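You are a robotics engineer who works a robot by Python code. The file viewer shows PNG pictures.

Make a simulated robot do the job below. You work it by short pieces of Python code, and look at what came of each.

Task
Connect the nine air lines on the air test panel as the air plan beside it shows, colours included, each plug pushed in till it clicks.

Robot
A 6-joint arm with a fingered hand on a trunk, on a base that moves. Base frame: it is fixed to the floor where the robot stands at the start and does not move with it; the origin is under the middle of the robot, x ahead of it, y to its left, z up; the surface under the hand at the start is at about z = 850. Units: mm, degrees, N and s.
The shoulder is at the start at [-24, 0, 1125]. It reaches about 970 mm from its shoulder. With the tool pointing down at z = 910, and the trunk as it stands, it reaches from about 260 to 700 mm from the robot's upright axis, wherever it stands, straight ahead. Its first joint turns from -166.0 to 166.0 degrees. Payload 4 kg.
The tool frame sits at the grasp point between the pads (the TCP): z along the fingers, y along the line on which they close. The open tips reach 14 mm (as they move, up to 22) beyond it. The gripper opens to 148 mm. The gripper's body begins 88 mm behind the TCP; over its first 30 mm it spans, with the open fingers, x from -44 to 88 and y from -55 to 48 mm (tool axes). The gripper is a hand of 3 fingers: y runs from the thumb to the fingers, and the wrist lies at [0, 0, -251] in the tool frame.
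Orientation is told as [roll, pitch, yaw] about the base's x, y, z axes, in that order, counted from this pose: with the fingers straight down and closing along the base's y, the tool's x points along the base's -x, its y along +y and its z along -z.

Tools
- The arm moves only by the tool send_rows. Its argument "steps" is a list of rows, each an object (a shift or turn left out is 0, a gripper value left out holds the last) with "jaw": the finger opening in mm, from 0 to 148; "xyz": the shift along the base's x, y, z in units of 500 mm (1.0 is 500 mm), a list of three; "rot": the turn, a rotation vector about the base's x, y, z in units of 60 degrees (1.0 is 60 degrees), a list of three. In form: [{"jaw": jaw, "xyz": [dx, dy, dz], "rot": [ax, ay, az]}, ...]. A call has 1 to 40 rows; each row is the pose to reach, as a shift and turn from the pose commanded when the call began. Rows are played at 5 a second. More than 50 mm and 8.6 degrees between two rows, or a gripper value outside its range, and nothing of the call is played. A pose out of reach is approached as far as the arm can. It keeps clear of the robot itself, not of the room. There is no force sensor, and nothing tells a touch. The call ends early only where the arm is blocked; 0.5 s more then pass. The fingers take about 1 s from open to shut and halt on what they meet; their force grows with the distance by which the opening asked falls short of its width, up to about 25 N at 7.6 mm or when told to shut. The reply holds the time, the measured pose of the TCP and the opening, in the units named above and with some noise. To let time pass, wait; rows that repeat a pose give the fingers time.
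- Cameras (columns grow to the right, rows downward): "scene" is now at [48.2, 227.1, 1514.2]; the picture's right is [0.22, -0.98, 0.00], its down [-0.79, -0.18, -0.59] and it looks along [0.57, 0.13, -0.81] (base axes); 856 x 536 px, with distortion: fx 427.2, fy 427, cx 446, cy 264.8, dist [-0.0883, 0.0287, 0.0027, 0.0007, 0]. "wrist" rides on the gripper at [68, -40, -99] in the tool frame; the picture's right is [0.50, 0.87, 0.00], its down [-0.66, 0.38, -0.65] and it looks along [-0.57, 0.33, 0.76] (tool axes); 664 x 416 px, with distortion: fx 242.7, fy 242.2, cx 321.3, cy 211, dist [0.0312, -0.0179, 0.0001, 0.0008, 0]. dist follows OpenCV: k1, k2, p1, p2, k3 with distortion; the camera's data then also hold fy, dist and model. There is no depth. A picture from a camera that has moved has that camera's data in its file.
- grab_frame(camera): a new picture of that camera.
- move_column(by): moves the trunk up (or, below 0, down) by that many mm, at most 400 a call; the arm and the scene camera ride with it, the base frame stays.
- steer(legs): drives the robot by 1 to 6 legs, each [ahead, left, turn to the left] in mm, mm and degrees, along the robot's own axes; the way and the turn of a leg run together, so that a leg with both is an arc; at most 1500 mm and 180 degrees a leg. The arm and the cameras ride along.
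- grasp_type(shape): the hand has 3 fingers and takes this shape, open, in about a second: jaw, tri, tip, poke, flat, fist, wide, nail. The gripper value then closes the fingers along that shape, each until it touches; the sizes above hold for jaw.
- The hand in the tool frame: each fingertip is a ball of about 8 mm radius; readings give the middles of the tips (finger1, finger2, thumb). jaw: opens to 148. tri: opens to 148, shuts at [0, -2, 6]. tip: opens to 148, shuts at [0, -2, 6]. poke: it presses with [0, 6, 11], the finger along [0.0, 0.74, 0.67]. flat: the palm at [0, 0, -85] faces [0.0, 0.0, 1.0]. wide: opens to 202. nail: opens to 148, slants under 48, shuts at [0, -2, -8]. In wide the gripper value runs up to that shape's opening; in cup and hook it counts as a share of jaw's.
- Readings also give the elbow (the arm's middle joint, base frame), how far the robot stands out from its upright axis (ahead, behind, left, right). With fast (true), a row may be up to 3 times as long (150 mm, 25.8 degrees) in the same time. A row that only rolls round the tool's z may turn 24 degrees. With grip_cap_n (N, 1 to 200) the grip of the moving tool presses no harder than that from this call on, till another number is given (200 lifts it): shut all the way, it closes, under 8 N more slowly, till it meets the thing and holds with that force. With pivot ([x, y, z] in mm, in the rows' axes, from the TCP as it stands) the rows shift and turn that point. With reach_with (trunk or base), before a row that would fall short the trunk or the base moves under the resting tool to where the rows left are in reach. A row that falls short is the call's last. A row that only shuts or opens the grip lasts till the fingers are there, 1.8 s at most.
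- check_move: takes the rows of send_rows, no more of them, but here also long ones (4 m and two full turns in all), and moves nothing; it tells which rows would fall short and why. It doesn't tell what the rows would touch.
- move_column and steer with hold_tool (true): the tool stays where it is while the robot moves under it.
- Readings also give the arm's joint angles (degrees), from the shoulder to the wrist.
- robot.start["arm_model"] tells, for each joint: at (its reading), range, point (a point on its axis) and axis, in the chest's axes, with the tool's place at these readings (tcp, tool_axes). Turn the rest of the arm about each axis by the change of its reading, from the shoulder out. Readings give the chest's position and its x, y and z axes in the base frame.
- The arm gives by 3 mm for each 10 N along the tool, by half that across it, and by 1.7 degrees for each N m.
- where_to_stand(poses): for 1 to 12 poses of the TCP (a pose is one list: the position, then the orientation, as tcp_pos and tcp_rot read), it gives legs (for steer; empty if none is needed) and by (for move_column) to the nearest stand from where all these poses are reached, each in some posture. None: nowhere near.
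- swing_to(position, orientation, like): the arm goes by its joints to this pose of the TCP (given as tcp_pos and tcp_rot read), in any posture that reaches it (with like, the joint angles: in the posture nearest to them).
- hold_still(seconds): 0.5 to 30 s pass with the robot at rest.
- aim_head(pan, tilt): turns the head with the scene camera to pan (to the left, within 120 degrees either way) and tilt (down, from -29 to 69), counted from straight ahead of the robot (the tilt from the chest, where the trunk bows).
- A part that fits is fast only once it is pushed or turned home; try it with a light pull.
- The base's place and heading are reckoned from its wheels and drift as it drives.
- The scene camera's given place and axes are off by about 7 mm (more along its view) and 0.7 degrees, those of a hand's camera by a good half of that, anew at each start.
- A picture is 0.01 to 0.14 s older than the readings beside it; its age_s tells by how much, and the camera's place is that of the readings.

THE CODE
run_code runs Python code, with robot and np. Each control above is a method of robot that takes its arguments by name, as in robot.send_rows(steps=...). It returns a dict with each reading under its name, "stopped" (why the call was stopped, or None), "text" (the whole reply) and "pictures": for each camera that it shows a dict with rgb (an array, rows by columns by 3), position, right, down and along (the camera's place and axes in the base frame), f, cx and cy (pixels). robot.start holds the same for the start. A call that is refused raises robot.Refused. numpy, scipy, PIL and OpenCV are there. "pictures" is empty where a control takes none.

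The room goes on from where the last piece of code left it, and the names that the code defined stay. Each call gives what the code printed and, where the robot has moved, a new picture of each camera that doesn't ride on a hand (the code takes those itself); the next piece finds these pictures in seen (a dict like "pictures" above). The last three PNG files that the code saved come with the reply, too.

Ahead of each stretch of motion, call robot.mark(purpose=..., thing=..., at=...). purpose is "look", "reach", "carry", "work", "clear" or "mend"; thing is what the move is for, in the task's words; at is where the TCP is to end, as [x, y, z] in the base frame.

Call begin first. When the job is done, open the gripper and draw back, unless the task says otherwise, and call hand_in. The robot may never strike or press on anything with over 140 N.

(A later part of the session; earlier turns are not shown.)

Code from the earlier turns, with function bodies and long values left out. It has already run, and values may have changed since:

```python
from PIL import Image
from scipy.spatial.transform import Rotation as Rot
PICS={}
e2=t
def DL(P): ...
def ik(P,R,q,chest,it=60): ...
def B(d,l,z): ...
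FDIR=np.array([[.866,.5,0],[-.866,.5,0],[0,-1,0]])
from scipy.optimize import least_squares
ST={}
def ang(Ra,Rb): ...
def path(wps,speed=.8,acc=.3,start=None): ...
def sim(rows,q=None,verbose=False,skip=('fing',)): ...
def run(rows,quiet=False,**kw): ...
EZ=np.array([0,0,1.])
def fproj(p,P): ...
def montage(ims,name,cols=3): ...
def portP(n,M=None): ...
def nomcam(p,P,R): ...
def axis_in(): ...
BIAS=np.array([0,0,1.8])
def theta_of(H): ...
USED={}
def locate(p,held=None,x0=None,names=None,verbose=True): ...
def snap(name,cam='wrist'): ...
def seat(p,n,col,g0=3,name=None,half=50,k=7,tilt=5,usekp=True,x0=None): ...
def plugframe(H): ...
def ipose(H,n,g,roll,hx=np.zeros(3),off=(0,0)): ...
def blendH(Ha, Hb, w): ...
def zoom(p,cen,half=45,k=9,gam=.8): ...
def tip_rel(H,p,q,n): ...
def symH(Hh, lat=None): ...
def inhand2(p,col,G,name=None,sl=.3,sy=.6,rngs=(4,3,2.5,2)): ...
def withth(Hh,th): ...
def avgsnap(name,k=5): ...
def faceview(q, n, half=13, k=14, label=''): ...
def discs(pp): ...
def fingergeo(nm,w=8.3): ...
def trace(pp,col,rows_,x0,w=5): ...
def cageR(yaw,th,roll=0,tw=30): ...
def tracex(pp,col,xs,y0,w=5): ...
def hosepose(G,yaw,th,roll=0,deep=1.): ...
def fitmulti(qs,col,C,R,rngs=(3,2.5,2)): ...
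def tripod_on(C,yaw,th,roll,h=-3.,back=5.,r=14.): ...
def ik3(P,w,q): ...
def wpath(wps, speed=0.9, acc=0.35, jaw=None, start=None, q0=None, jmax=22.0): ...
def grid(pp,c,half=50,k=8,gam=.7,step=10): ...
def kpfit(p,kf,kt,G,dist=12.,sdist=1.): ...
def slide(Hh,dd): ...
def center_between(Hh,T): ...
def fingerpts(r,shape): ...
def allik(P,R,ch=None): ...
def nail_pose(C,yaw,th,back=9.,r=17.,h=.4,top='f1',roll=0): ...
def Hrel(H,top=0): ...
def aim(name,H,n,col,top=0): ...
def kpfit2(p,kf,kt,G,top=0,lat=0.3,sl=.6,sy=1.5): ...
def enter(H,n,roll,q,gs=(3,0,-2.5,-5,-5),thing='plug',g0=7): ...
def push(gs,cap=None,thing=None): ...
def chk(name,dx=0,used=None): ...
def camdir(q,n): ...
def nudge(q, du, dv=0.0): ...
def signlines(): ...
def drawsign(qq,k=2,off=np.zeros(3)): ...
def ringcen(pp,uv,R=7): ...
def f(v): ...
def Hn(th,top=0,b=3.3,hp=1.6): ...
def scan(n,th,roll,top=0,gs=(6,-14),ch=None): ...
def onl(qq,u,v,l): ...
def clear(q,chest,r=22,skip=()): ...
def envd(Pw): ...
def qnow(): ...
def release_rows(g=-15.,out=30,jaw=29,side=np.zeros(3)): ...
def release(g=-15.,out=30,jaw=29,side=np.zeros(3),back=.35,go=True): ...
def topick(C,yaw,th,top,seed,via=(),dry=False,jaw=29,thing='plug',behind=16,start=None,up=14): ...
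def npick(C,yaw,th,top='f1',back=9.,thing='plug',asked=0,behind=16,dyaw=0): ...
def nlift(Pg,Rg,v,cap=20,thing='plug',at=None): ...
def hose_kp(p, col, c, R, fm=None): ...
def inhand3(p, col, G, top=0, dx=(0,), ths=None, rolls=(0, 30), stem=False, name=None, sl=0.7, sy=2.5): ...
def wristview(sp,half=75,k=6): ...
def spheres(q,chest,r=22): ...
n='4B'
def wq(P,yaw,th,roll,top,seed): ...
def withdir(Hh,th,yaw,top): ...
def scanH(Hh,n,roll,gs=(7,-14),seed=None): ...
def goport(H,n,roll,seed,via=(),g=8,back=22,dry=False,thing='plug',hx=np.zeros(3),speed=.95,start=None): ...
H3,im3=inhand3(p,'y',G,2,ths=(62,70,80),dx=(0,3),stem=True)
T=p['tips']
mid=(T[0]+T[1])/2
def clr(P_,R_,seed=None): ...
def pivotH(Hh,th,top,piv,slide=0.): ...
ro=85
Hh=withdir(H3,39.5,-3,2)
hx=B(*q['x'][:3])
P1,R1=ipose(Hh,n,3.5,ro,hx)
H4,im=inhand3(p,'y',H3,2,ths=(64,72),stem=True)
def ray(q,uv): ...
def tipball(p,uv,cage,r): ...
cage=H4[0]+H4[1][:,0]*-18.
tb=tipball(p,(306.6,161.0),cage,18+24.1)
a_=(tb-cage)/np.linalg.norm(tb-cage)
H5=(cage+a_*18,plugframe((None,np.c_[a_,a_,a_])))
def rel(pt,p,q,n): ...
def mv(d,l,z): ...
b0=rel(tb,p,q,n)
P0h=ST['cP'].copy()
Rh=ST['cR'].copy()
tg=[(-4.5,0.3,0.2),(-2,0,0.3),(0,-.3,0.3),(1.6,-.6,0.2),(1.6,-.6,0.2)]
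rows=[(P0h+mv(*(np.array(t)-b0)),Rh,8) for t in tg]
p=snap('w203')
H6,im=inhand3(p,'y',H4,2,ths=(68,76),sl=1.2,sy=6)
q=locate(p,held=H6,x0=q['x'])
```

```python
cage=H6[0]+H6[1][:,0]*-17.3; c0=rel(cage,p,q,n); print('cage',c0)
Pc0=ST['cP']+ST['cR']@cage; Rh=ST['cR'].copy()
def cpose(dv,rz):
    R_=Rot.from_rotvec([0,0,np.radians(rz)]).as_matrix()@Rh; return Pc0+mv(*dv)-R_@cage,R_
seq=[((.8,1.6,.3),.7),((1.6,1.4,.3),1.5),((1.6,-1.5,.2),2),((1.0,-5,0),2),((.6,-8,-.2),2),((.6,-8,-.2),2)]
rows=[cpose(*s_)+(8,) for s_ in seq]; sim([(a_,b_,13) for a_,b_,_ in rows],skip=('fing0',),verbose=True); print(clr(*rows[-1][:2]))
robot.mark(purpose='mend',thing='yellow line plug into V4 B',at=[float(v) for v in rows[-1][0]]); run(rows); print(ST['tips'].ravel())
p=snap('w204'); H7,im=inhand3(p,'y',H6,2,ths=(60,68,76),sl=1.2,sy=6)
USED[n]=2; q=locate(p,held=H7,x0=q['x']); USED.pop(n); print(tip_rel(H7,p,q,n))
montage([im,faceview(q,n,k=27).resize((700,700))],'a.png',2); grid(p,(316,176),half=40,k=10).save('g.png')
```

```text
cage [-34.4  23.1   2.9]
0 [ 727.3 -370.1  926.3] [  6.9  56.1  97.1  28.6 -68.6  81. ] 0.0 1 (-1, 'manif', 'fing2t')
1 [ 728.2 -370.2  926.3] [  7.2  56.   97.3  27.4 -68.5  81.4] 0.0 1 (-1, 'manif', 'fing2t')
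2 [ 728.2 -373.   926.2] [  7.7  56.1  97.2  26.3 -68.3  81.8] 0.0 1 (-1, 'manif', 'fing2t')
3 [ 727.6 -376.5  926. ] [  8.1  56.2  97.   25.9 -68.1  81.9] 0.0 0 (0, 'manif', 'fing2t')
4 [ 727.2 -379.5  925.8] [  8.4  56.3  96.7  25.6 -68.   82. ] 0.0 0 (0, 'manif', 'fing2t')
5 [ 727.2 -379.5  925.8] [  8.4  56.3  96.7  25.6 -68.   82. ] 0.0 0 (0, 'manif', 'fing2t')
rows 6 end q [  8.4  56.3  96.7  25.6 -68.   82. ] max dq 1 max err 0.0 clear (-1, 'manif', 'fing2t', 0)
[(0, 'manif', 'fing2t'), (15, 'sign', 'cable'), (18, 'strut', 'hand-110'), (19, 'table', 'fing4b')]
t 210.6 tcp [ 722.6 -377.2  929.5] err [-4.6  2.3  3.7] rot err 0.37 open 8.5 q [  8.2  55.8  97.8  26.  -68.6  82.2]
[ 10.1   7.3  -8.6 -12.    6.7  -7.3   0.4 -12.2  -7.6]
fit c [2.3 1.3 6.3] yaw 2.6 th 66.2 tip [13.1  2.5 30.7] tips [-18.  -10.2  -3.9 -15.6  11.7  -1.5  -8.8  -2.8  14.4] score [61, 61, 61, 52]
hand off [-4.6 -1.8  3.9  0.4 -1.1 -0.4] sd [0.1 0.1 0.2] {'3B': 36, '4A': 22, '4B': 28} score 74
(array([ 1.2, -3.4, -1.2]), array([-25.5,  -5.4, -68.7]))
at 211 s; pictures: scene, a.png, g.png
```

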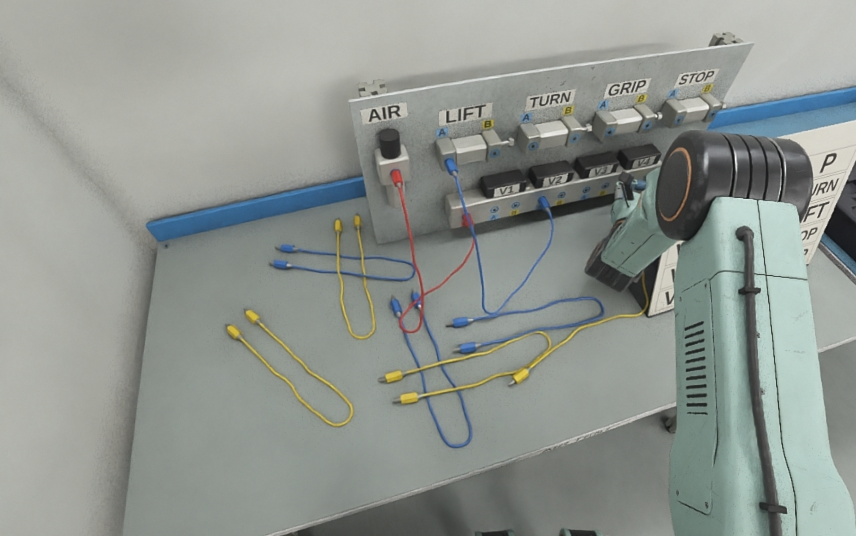

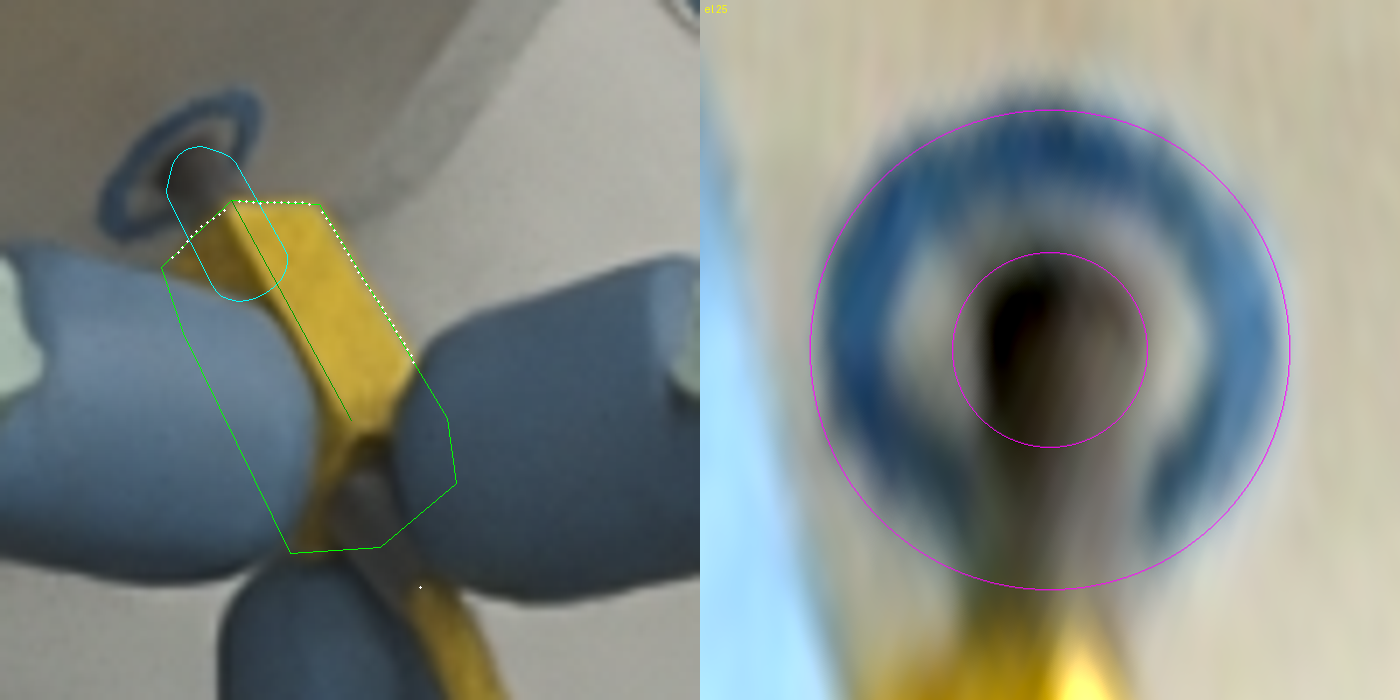

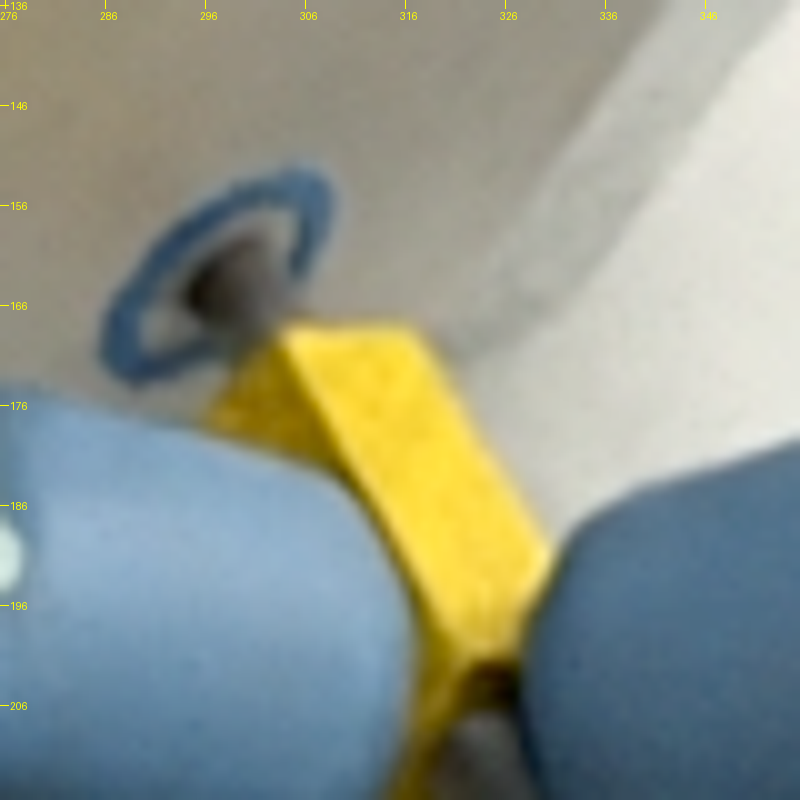

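```python
print('cage',rel(H7[0]+H7[1][:,0]*-17.,p,q,n))
seq=[((0,-11.5,-1),2),((-.5,-15,-1.8),1.6),((-.8,-18.5,-2.4),1.1),((-.5,-21.5,-2.8),.6),((0,-23.5,-3),.3),((0,-23.5,-3),.3)]
rows=[cpose(*s_)+(8,) for s_ in seq]; sim([(a_,b_,13) for a_,b_,_ in rows],skip=('fing0',)); print(clr(*rows[-1][:2]))
robot.mark(purpose='mend',thing='yellow line plug into V4 B',at=[float(v) for v in rows[-1][0]]); run(rows); print(ST['tips'].ravel())
p=snap('w205'); H8,im=inhand3(p,'y',H7,2,ths=(42,50,58),dx=(0,-4),sl=1.2,sy=6)
USED[n]=2; q=locate(p,held=H8,x0=q['x']); USED.pop(n); print(tip_rel(H8,p,q,n))
montage([im,faceview(q,n,k=27).resize((700,700))],'a.png',2); grid(p,(306,186),half=50,k=8).save('g.png')
```

```text
cage [-38.2  15.3   2.9]
rows 6 end q [  9.3  57.4  94.5  26.8 -67.   81.3] max dq 1 max err 0.0 clear (0, 'manif', 'fing2t', 3)
[(0, 'manif', 'fing2t'), (10, 'sign', 'fore'), (14, 'strut', 'hand-120'), (16, 'table', 'fing4b')]
t 212.3 tcp [ 723.7 -392.3  926. ] err [-2.8  2.9  3. ] rot err 0.3 open 8.9 q [  9.2  57.   95.4  26.5 -67.6  81.7]
[ 12.2   7.2  -6.7 -10.1   5.8  -7.5  -0.8 -11.9  -9.2]
fit c [ 8.1 -5.6 -3.6] yaw -0.3 th 31.2 tip [31.  -5.7 10.3] tips [-14.7  -6.7  -5.2 -14.   15.6  -3.9   0.3   6.4   6.8] score [71, 70, 70, 68]
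hand off [-3.2 -1.7  3.7 -0.2 -0.1  0.1] sd [0.3 0.4 0.4] {'4A': 28, '4B': 18} score 42
(array([2.7, 7.2, 4.5]), array([  8.3,  -2.3, -57.9]))
at 212 s; pictures: scene, a.png, g.png
```

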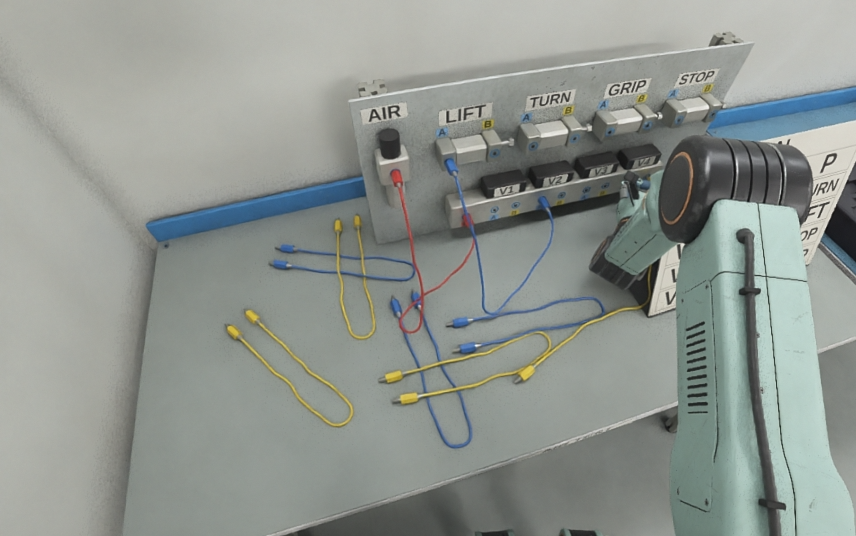

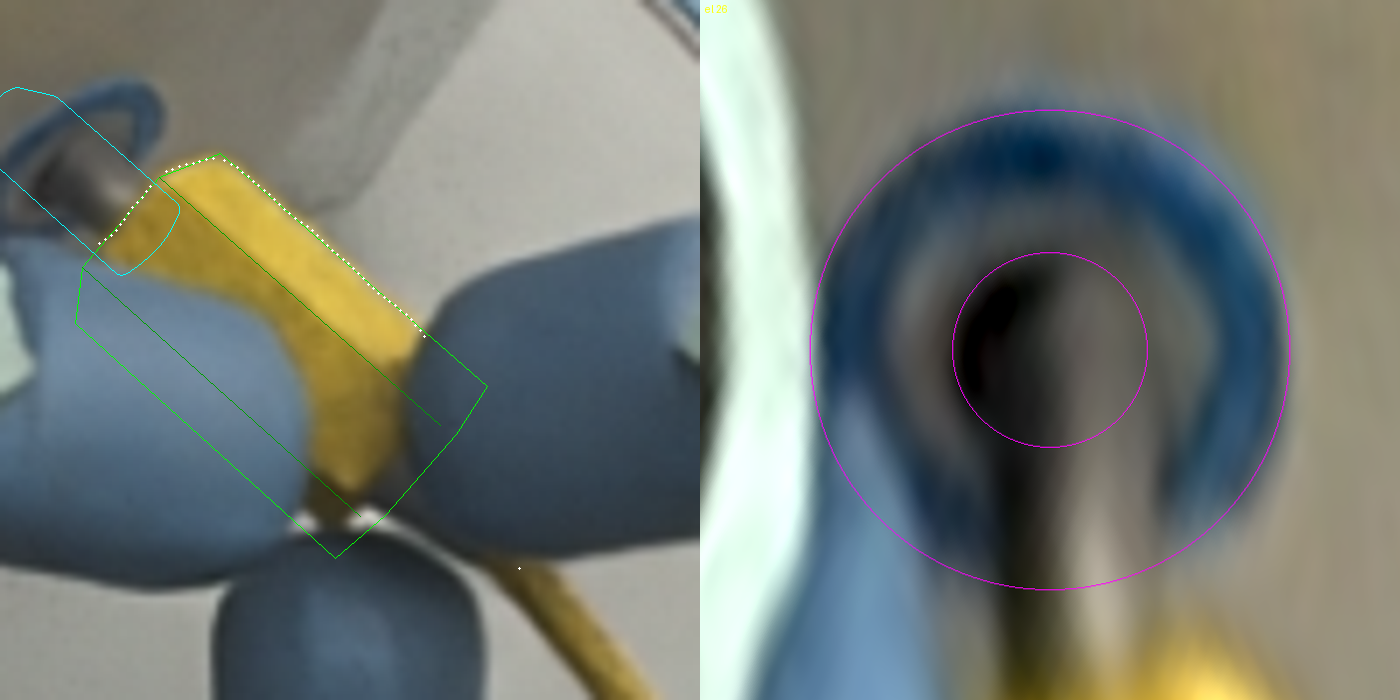

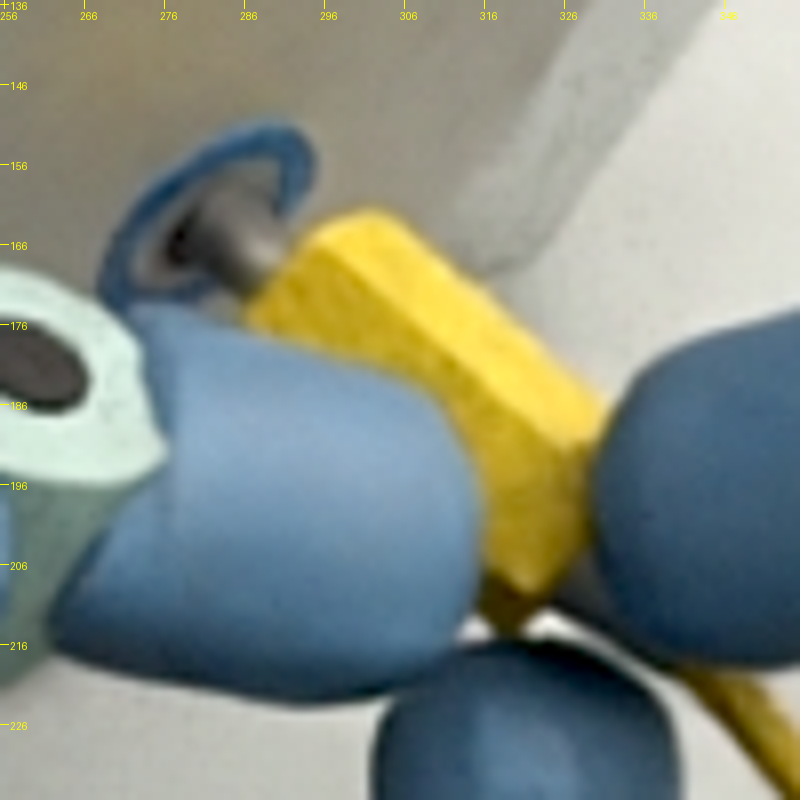

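```python
x_,im,q2=seat(p,n,'y',g0=10,x0=q['x'],tilt=8); im.save('a.png')
print([rel(t,p,q2,n).round(1) for t in p['tips']])
print(clr(ST['cP']+axis_in()*10,ST['cR']))
```

```text
4B gap 8.5 yaw 5.4 pitch -4.2 roll 3 score 56 rings {'4A': 29, '4B': 34} hand off [-3.3 -1.6  3.9]
[array([-37.1,  -4.1,  12.8]), array([-37.8,  -1.7,  -9.4]), array([-24.8,  10.5,  -0.3])]
[(-10, 'manif', 'fing2t'), (11, 'sign', 'fore'), (16, 'table', 'fing4b'), (23, 'strut', 'hand-120')]
at 212 s; pictures: a.png
```

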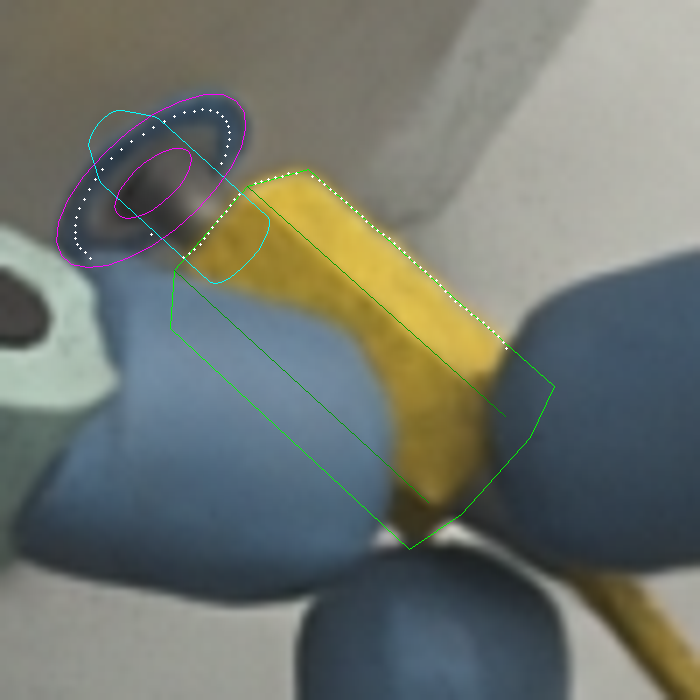

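```python
print(BIAS)
Image.fromarray(p['rgb']).resize((1328,832),Image.BICUBIC).save('w.png')
```

```text
[0.  0.  1.8]
at 212 s; pictures: w.png
```

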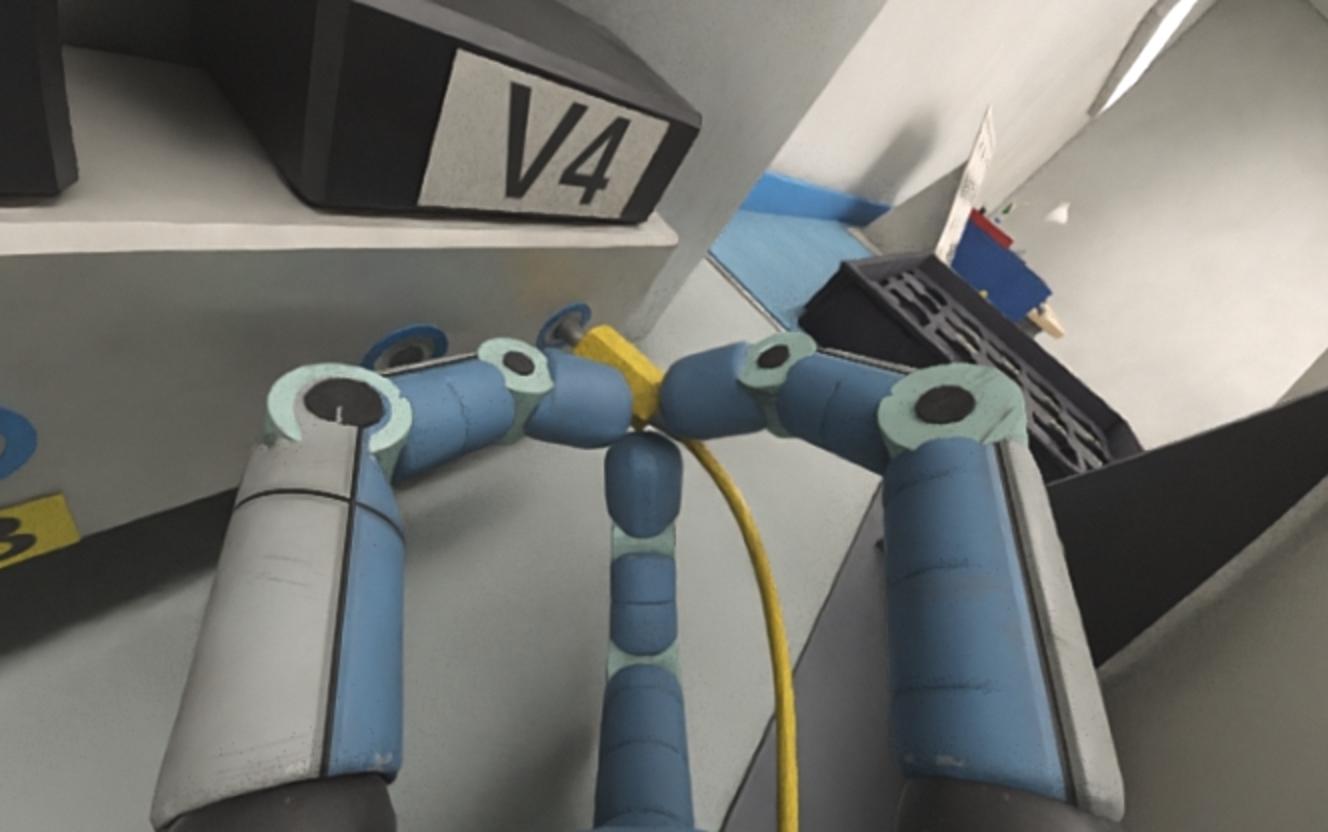

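```python
qq=nomcam(p,np.zeros(3),np.eye(3))
for uv,x0 in (((259,181),8),((171.5,201),10)):
    d=ray(qq,np.array(uv,float)); t=(x0-qq['position'][0])/d[0]; X=qq['position']+d*t; X0=X.copy(); X0[0]=0; print(X,rel(X0,p,q2,n), 'px/mm',242/(t*(d@qq['along'])))
for rr,z,rad in fingerpts(12,'nail'): print(rr,z,rad,rel(FDIR[2]*rr+[0,0,z],p,q2,n).round(1))
```

```text
[  8.  -33.  -17.4] [-13.9  30.2   0.8] px/mm 2.460023331546595
[ 10.  -53.9 -45.8] [-16.1  65.4   2.3] px/mm 3.517445260630617
12 -8 8 [-23.9   9.6   0.5]
23 -12.5 8.3 [-18.4  20.1   0.6]
33.5 -17 8.3 [-13.3  30.2   0.7]
41 -31 9 [-16.5  45.8   1.5]
51 -45 11.5 [-17.8  62.9   2.3]
52 -66 11 [-30.6  79.7   3.7]
40 -86 12 [-52.6  87.5   5.1]
at 212 s; pictures: none, as the robot has not moved
```

```python
seq=[((0.5,-22,-4.6),1.2),((3.5,-21.6,-5),1.8),((7,-21.6,-5),2),((10.5,-21.6,-5),2),((13.3,-21.6,-5),2),((13.3,-21.6,-5),2)]
rows=[cpose(*s_)+(8,) for s_ in seq]; print([clr(*r[:2])[:3] for r in (rows[1],rows[-1])])
robot.mark(purpose='work',thing='yellow line plug into V4 B',at=[float(v) for v in rows[-1][0]]); run(rows,grip_cap_n=200); print(ST['tips'].ravel())
p=snap('w206'); x_,im,q2=seat(p,n,'y',g0=2,x0=q2['x']+[-3,0,0,0,0,0],tilt=4)
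print([rel(t,p,q2,n).round(1) for t in p['tips']])
montage([im,grid(p,(306,186),half=50,k=7)],'a.png',2)
```

```text
[[(-3, 'manif', 'fing2t'), (8, 'sign', 'fore'), (14, 'table', 'fing4b')], [(-13, 'manif', 'fing2t'), (8, 'sign', 'fore'), (14, 'table', 'fing4b')]]
t 214.1 tcp [ 729.4 -391.5  922.8] err [-10.5   1.8   1.8] rot err 0.45 open 10.2 q [  9.3  57.6  94.4  25.3 -66.9  81.7]
[ 12.2   8.5  -7.7 -13.1   7.3  -7.    0.  -11.1  -7.6]
no rings
4B gap 7.1 yaw 1.0 pitch 3.8 roll 42 score 38 rings {} hand off [0. 0. 0.]
Traceback (most recent call last):
  File "code176", line 5, in <module>
    print([rel(t,p,q2,n).round(1) for t in p['tips']])
           ~~~^^^^^^^^^^
  File "code170", line 9, in rel
    t=q['W']+B(*q['x'][:3])+q['dR']@p['cR']@pt-portP(n); return np.array([t@axis_in(),t@e2,t[2]])
      ~^^^^^
KeyError: 'W'
at 214 s; pictures: scene
```

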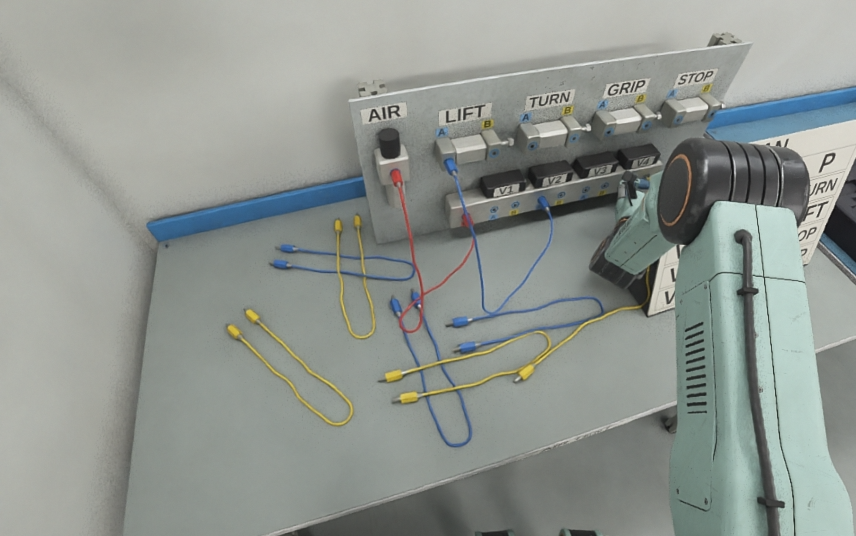

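```python
grid(p,(300,186),half=55,k=8).save('g.png'); Image.fromarray(p['rgb']).resize((1328,832),Image.BICUBIC).save('w.png')
USED[n]=2; q3=locate(p,x0=np.array([-10.5,-2,3,0,0,0.])); USED.pop(n)
if q3 is not None:
    print([rel(t,p,q3,n).round(1) for t in p['tips']])
    x_,im,q3=seat(p,n,'y',g0=4,x0=q3['x'],tilt=4); im.save('a.png')
```

```text
hand off [-12.2  -2.2   3.7   0.    0.   -0.2] sd [0.3 0.4 0.4] {'4A': 23, '4B': 22} score 43
[array([-34.3,  -3.1,  10.7]), array([-34.3,  -1.7, -14.6]), array([-20.2,  10.2,  -1.7])]
4B gap 7.9 yaw 7.2 pitch 3.4 roll 58 score 48 rings {'4A': 23, '4B': 25} hand off [-12.2  -2.2   3.7]
at 214 s; pictures: g.png, w.png, a.png
```

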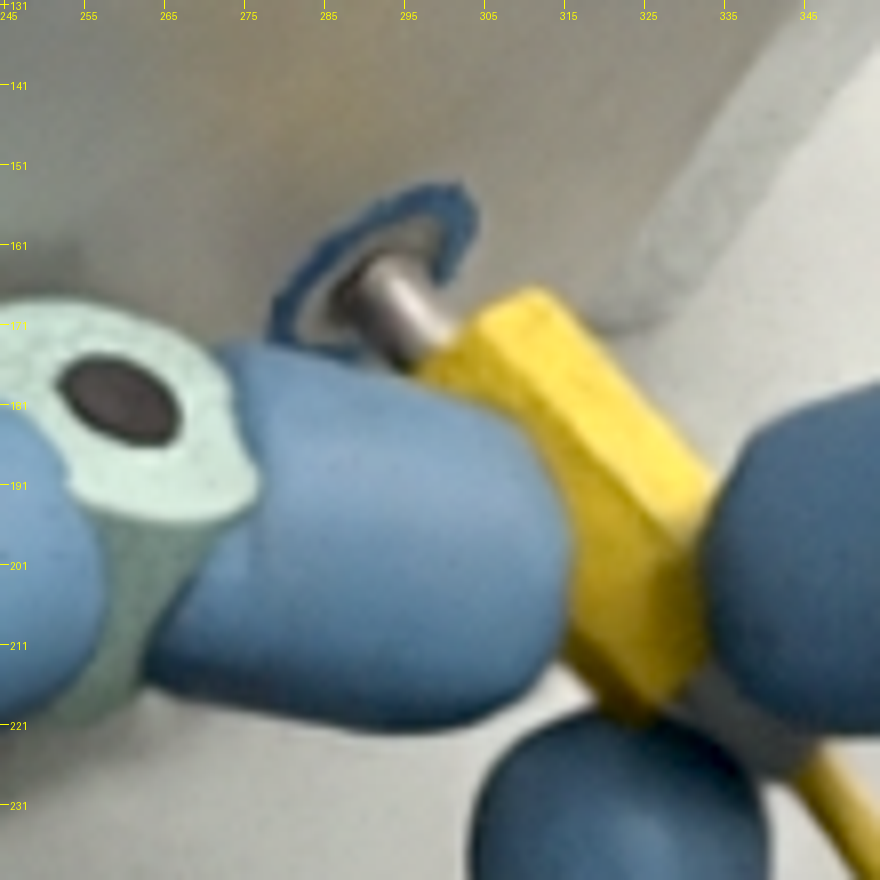

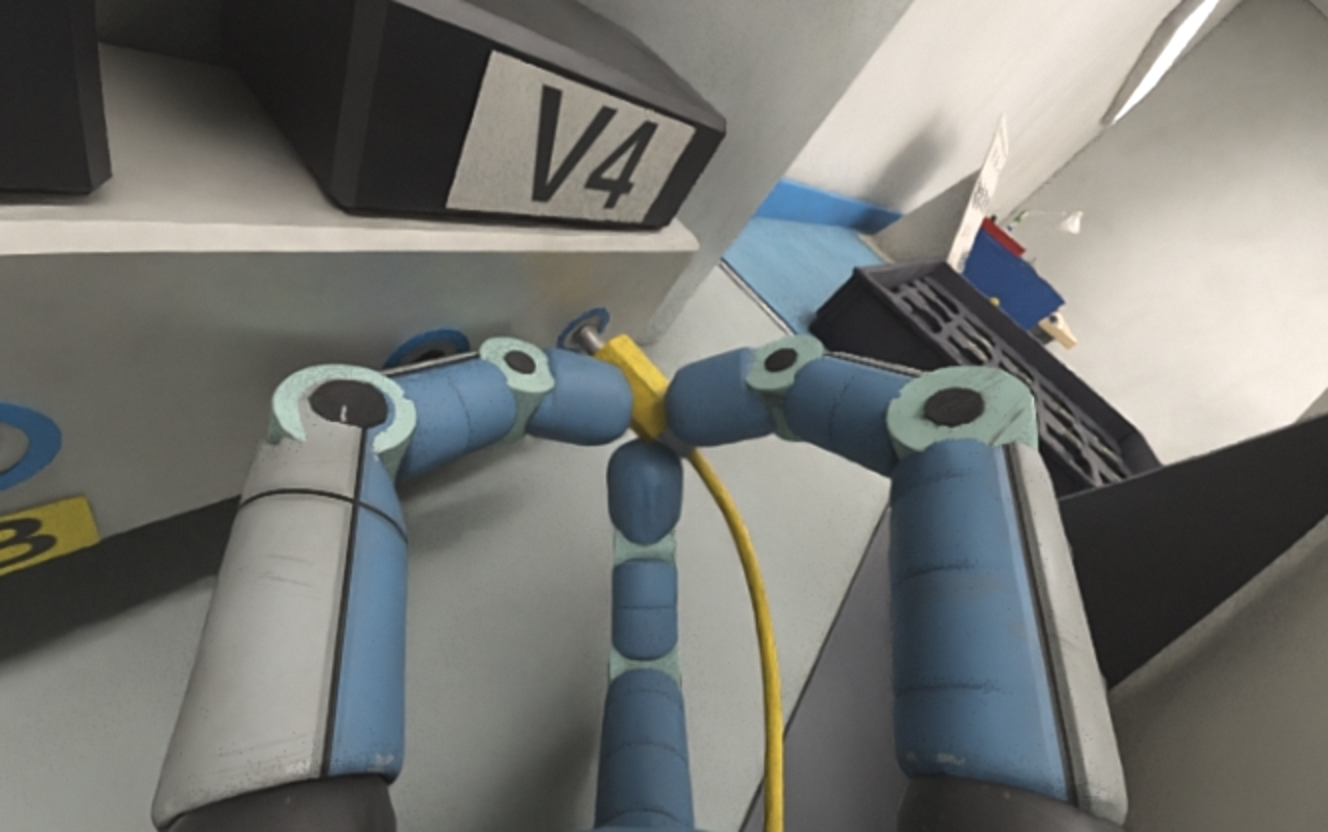

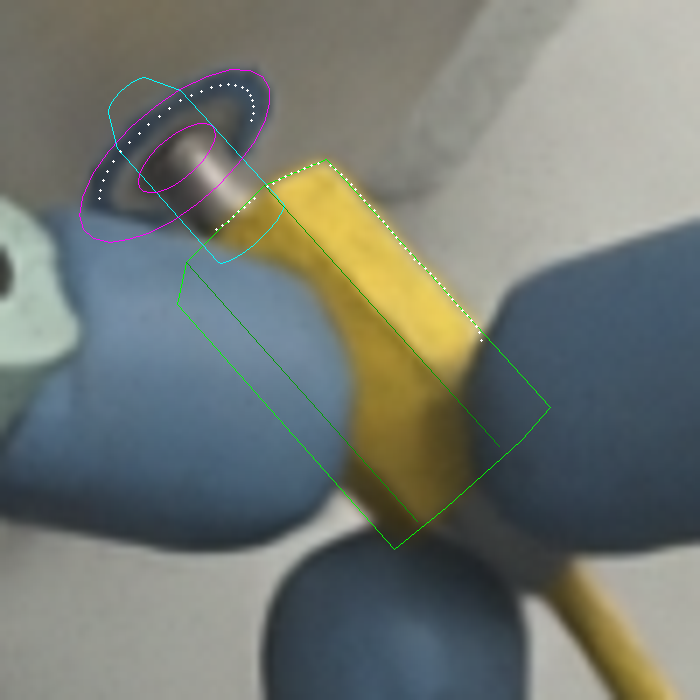

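```python
seq=[((8,-21,-4.6),2),((4.5,-19,-3.7),2),((4.5,-17.4,-3.1),2),((4.5,-17.4,-3.1),2)]
rows=[cpose(*s_)+(8,) for s_ in seq]
robot.mark(purpose='mend',thing='yellow line plug into V4 B',at=[float(v) for v in rows[-1][0]]); run(rows); print(ST['tips'].ravel())
def look(name,g0,x0,col='y',cen=(306,186)):
    global p,q3
    p=snap(name); x_,im,q3=seat(p,n,col,g0=g0,x0=np.array(list(x0)+[0,0,0.]),tilt=6)
    if 'W' in q3: print([rel(t,p,q3,n).round(1) for t in p['tips']])
    montage([im,grid(p,cen,half=50,k=7)],'a.png',2); return x_
x_=look('w207',7,[-4,-2,3.5])
```

```text
t 215.4 tcp [ 726.9 -388.   925.3] err [-4.2  0.9  2.4] rot err 0.15 open 6.9 q [  9.3  56.9  95.8  24.9 -67.6  82.2]
[ 11.8   3.2  -7.  -12.5   3.5  -7.1   0.  -11.1  -7.6]
4B gap 4.5 yaw -0.8 pitch -0.3 roll -3 score 47 rings {'4A': 25, '4B': 24} hand off [-5.1 -3.9  3. ]
[array([-31.6,   2.5,  11.4]), array([-33.2,   3.4, -12.9]), array([-21.9,  12.8,  -0.5])]
at 215 s; pictures: scene, a.png
```

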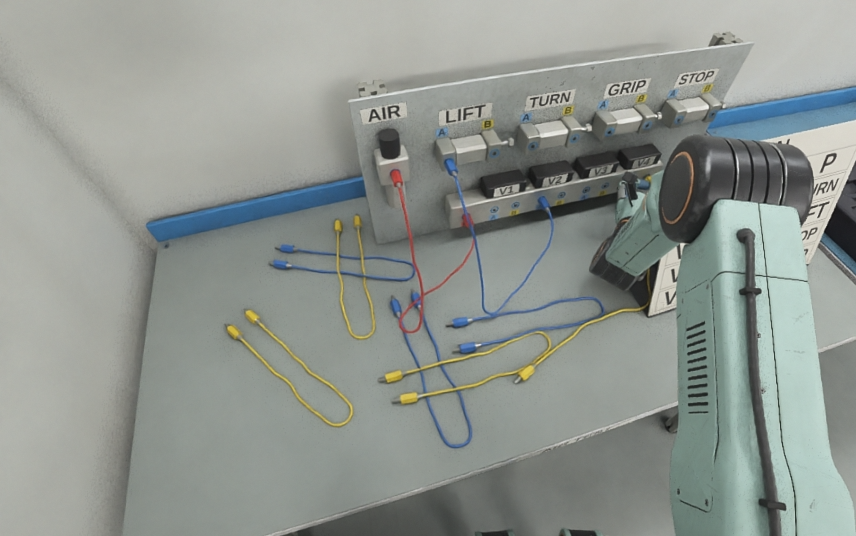

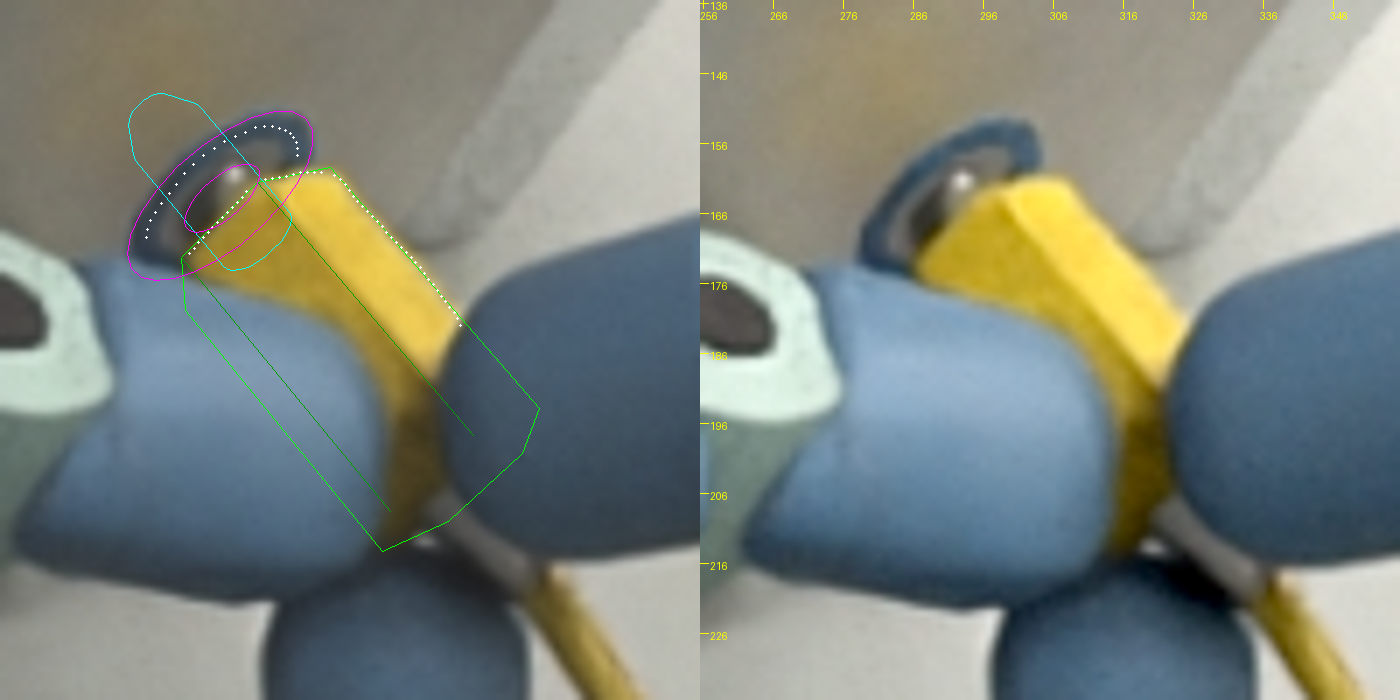

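```python
seq=[((7.5,-17.8,-2.8),2.2),((10.5,-18,-2.7),2.4),((13.5,-18,-2.7),2.5),((13.5,-18,-2.7),2.5)]
rows=[cpose(*s_)+(8,) for s_ in seq]; print(clr(*rows[-1][:2]))
robot.mark(purpose='work',thing='yellow line plug into V4 B',at=[float(v) for v in rows[-1][0]]); run(rows); print(ST['tips'].ravel())
x_=look('w208',1,[-9,-3.5,3.3])
```

```text
[(-13, 'manif', 'fing2t'), (10, 'sign', 'fore'), (16, 'table', 'fing4b'), (24, 'strut', 'hand-120')]
t 216.7 tcp [ 731.8 -387.7  925.6] err [-8.4  1.9  2.3] rot err 0.19 open 8.9 q [  9.1  57.2  94.7  24.8 -66.7  81.9]
[ 10.8   5.3  -9.2 -10.5   6.9  -9.4  -0.4  -9.3  -9.2]
4B gap 0.5 yaw -2.2 pitch -0.4 roll 48 score 52 rings {'3B': 15, '4A': 13} hand off [-7.7 -2.3  2.2]
[array([-28.3,   3.7,  10.1]), array([-30.6,   3.8, -11.1]), array([-17.9,  13.8,  -1.2])]
at 217 s; pictures: scene, a.png
```

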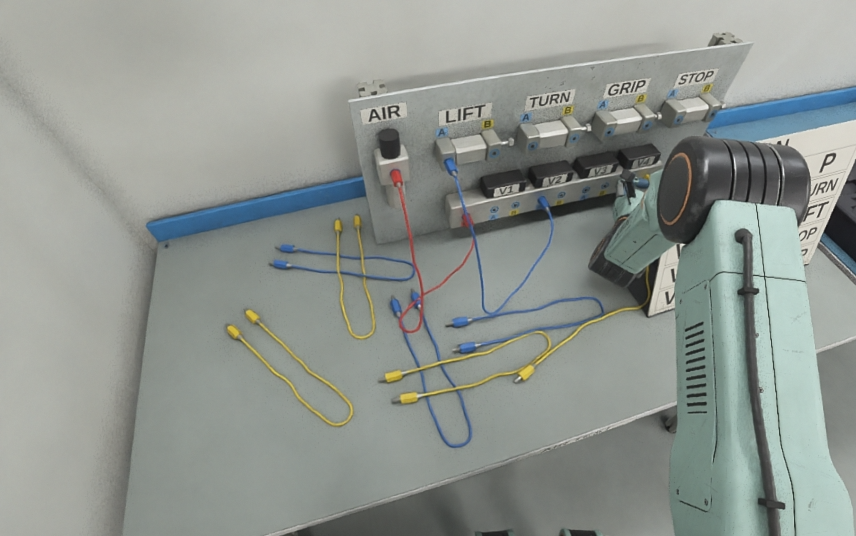

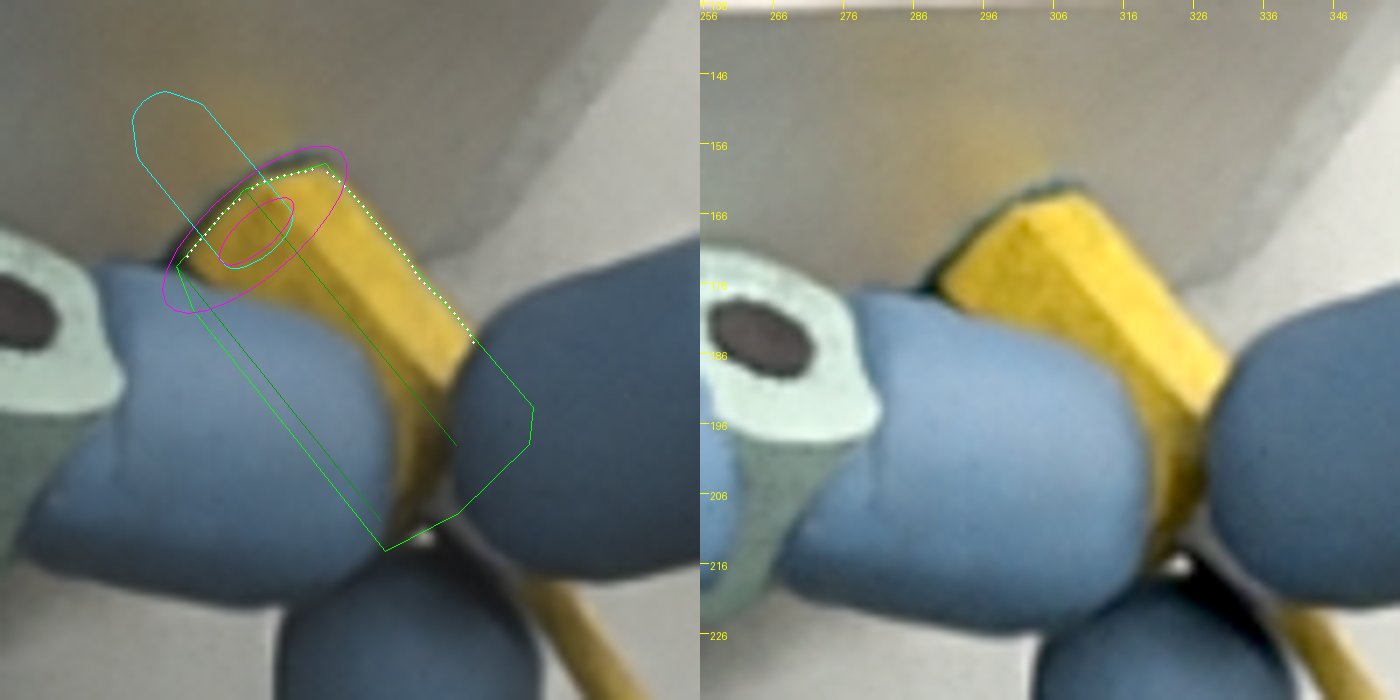

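```python
print(list(PICS)[-30:])
ks=[k for k in list(PICS) if k[0]=='w']
for k in ks[-22:]:
    pp=PICS[k]; print(k,DL(pp['cP']).round(1),DL(pp['P']-pp['cP']).round(1))
```

```text
['h3', 'h4', 'h5', 'h6', 'h7', 'h8', 'h9', 'h10', 'k1', 'k3', 'k7', 'k8', 'k9', 'k10', 's11', 'y4a', 'y4b', 'y4c', 's12', 's200', 'w200', 'w201', 's201', 'w202', 'w203', 'w204', 'w205', 'w206', 'w207', 'w208']
Traceback (most recent call last):
  File "code180", line 4, in <module>
    pp=PICS[k]; print(k,DL(pp['cP']).round(1),DL(pp['P']-pp['cP']).round(1))
                           ~~^^^^^^
KeyError: 'cP'
at 217 s; pictures: none, as the robot has not moved
```

```python
ims=[]
for k in ['h7','h8','h9','h10','k7','k8','k9','k10']:
    pp=PICS[k]
    if 'cP' not in pp: continue
    print(k,DL(pp['cP']).round(1),DL(pp['P']-pp['cP']).round(1))
for k,nn in (('h9','LA'),('h10','LA'),('k9','2A'),('k10','2A')):
    pp=PICS[k]; e_=DL(pp['P']-pp['cP'])
    try:
        x_,im,_=seat(pp,nn,'b',g0=1,x0=np.array([e_[0],-1,3,0,0,0.]),tilt=3); ims.append(grid(pp,(312,186),half=40,k=7))
    except Exception as e: print(e)
ims.append(grid(p,(312,186),half=40,k=7)); montage(ims,'a.png',3)
```

```text
h7 [ 704.9   43.1 1073.5] [-0.   1.3  1.3]
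h8 [ 723.7   43.8 1074.6] [-1.4  1.   1.8]
h9 [ 738.7   43.7 1074.6] [-5.8 -0.3  2.9]
h10 [ 729.7   43.8 1074.6] [1.5 0.8 2. ]
k7 [ 732.1 -146.9  928.3] [-3.8  0.6  1.4]
k8 [ 732.6 -146.5  926.1] [-1.4  1.   0.7]
k9 [ 748.6 -146.7  926.1] [-5.7  0.5  0.9]
k10 [ 740.1 -146.6  926.1] [2.3 0.4 1.1]
LA gap 0.9 yaw -0.0 pitch -3.2 roll 23 score 2 rings {'AIR': 21, 'LB': 25, '1A': 8} hand off [-3.5 -0.1  2.2]
LA gap -0.2 yaw 0.4 pitch -0.2 roll -0 score 0 rings {'AIR': 21, 'LB': 21, '1A': 12} hand off [4.4 0.3 1.5]
2A gap -1.2 yaw -1.7 pitch 3.4 roll -14 score 26 rings {'1A': 15, '1B': 48, '2B': 48, '3A': 48} hand off [-4.2 -1.   1.2]
2A gap -0.6 yaw -1.6 pitch 2.7 roll -19 score 16 rings {'1A': 15, '1B': 48, '2B': 48, '3A': 48} hand off [ 3.7 -1.   1.4]
at 217 s; pictures: a.png
```

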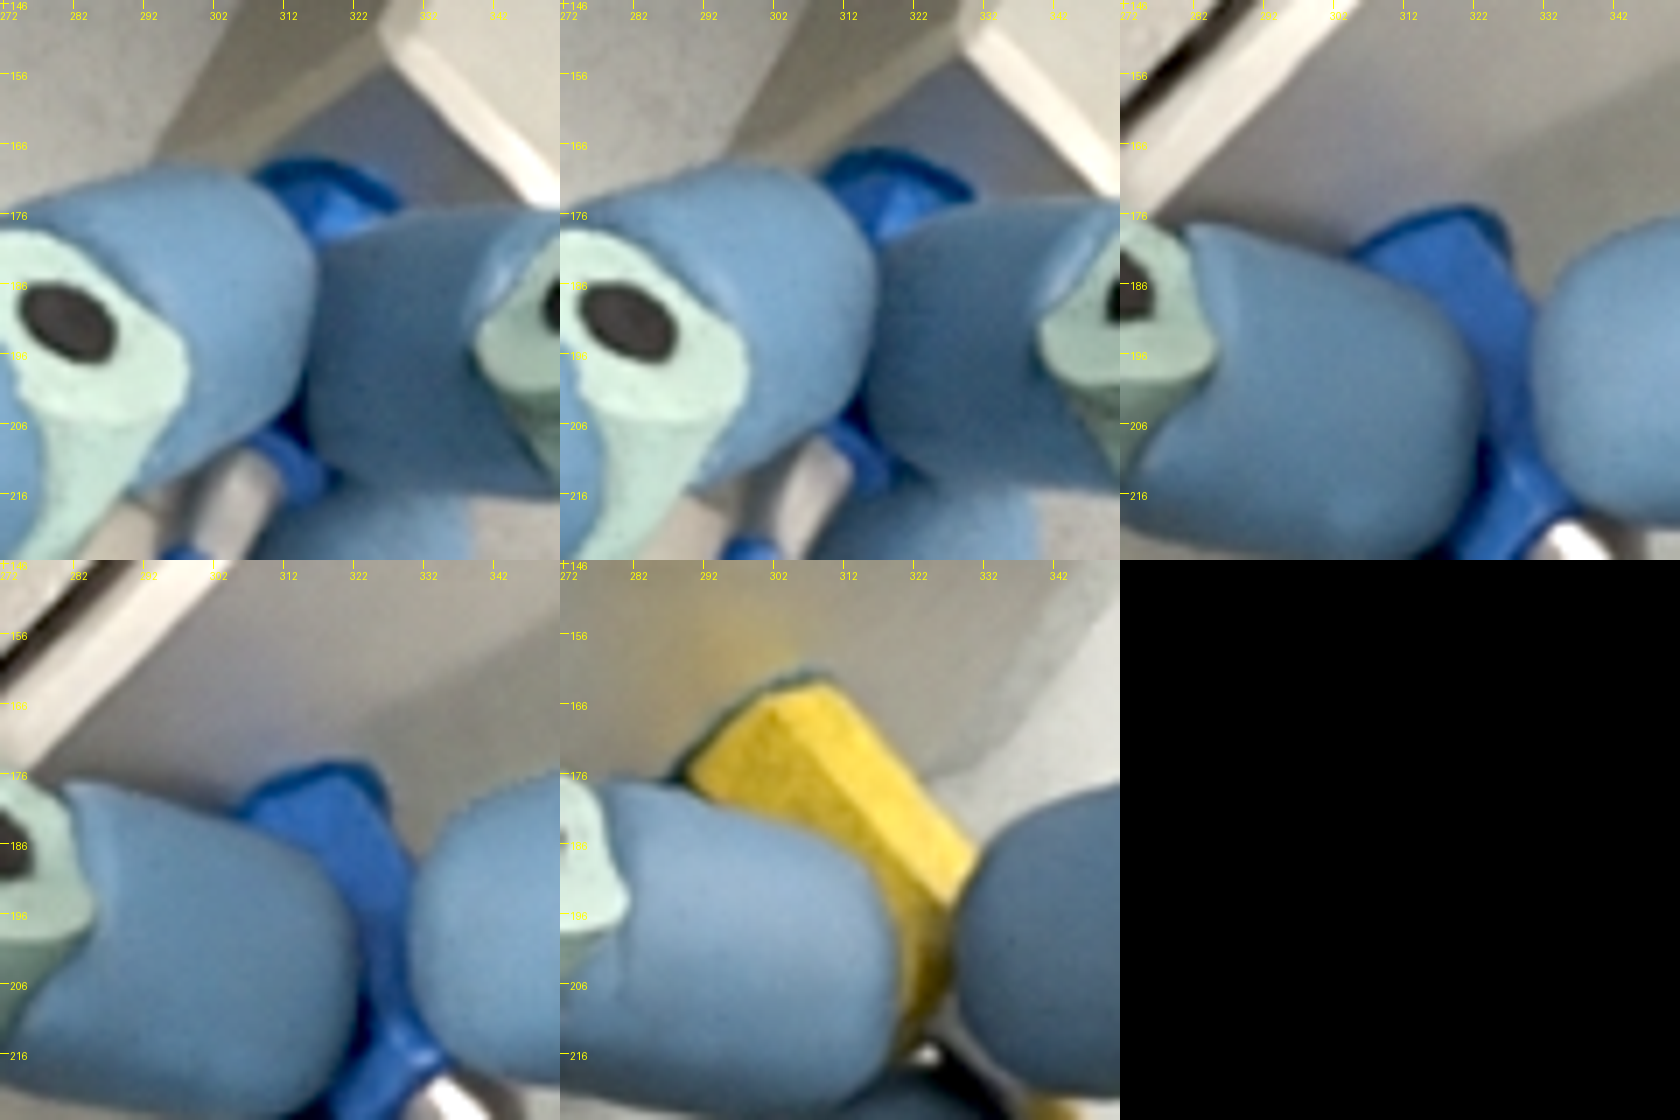

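```python
seq=[((8,-18.4,-2.7),2.3),((2,-18.8,-2.7),2),((0,-18.8,-2.7),2),((0,-18.8,-2.7),2)]
rows=[cpose(*s_)+(8,) for s_ in seq]
robot.mark(purpose='work',thing='light pull on the yellow plug in V4 B',at=[float(v) for v in rows[-1][0]]); run(rows); print(ST['tips'].ravel())
x_=look('w209',1,[1,-3,3])
s=snap('s209','scene'); grid(s,(490,345),half=120,k=5,step=20).save('s.png')
```

```text
t 218.0 tcp [ 727.8 -387.6  924.8] err [1.2 2.6 1.5] rot err 0.13 open 7.2 q [  9.4  56.8  95.9  24.5 -67.6  82.4]
[  8.7   6.6  -7.9  -9.    4.4  -8.1  -0.1 -15.5  -5.8]
4B gap 0.4 yaw -1.2 pitch -0.8 roll -1 score 63 rings {'4A': 16} hand off [ 0.7 -4.   2. ]
[array([-33.5,  -0.4,   7.8]), array([-33. ,   1.9,  -9.8]), array([-16.1,  12.8,  -1.4])]
at 218 s; pictures: scene, a.png, s.png
```

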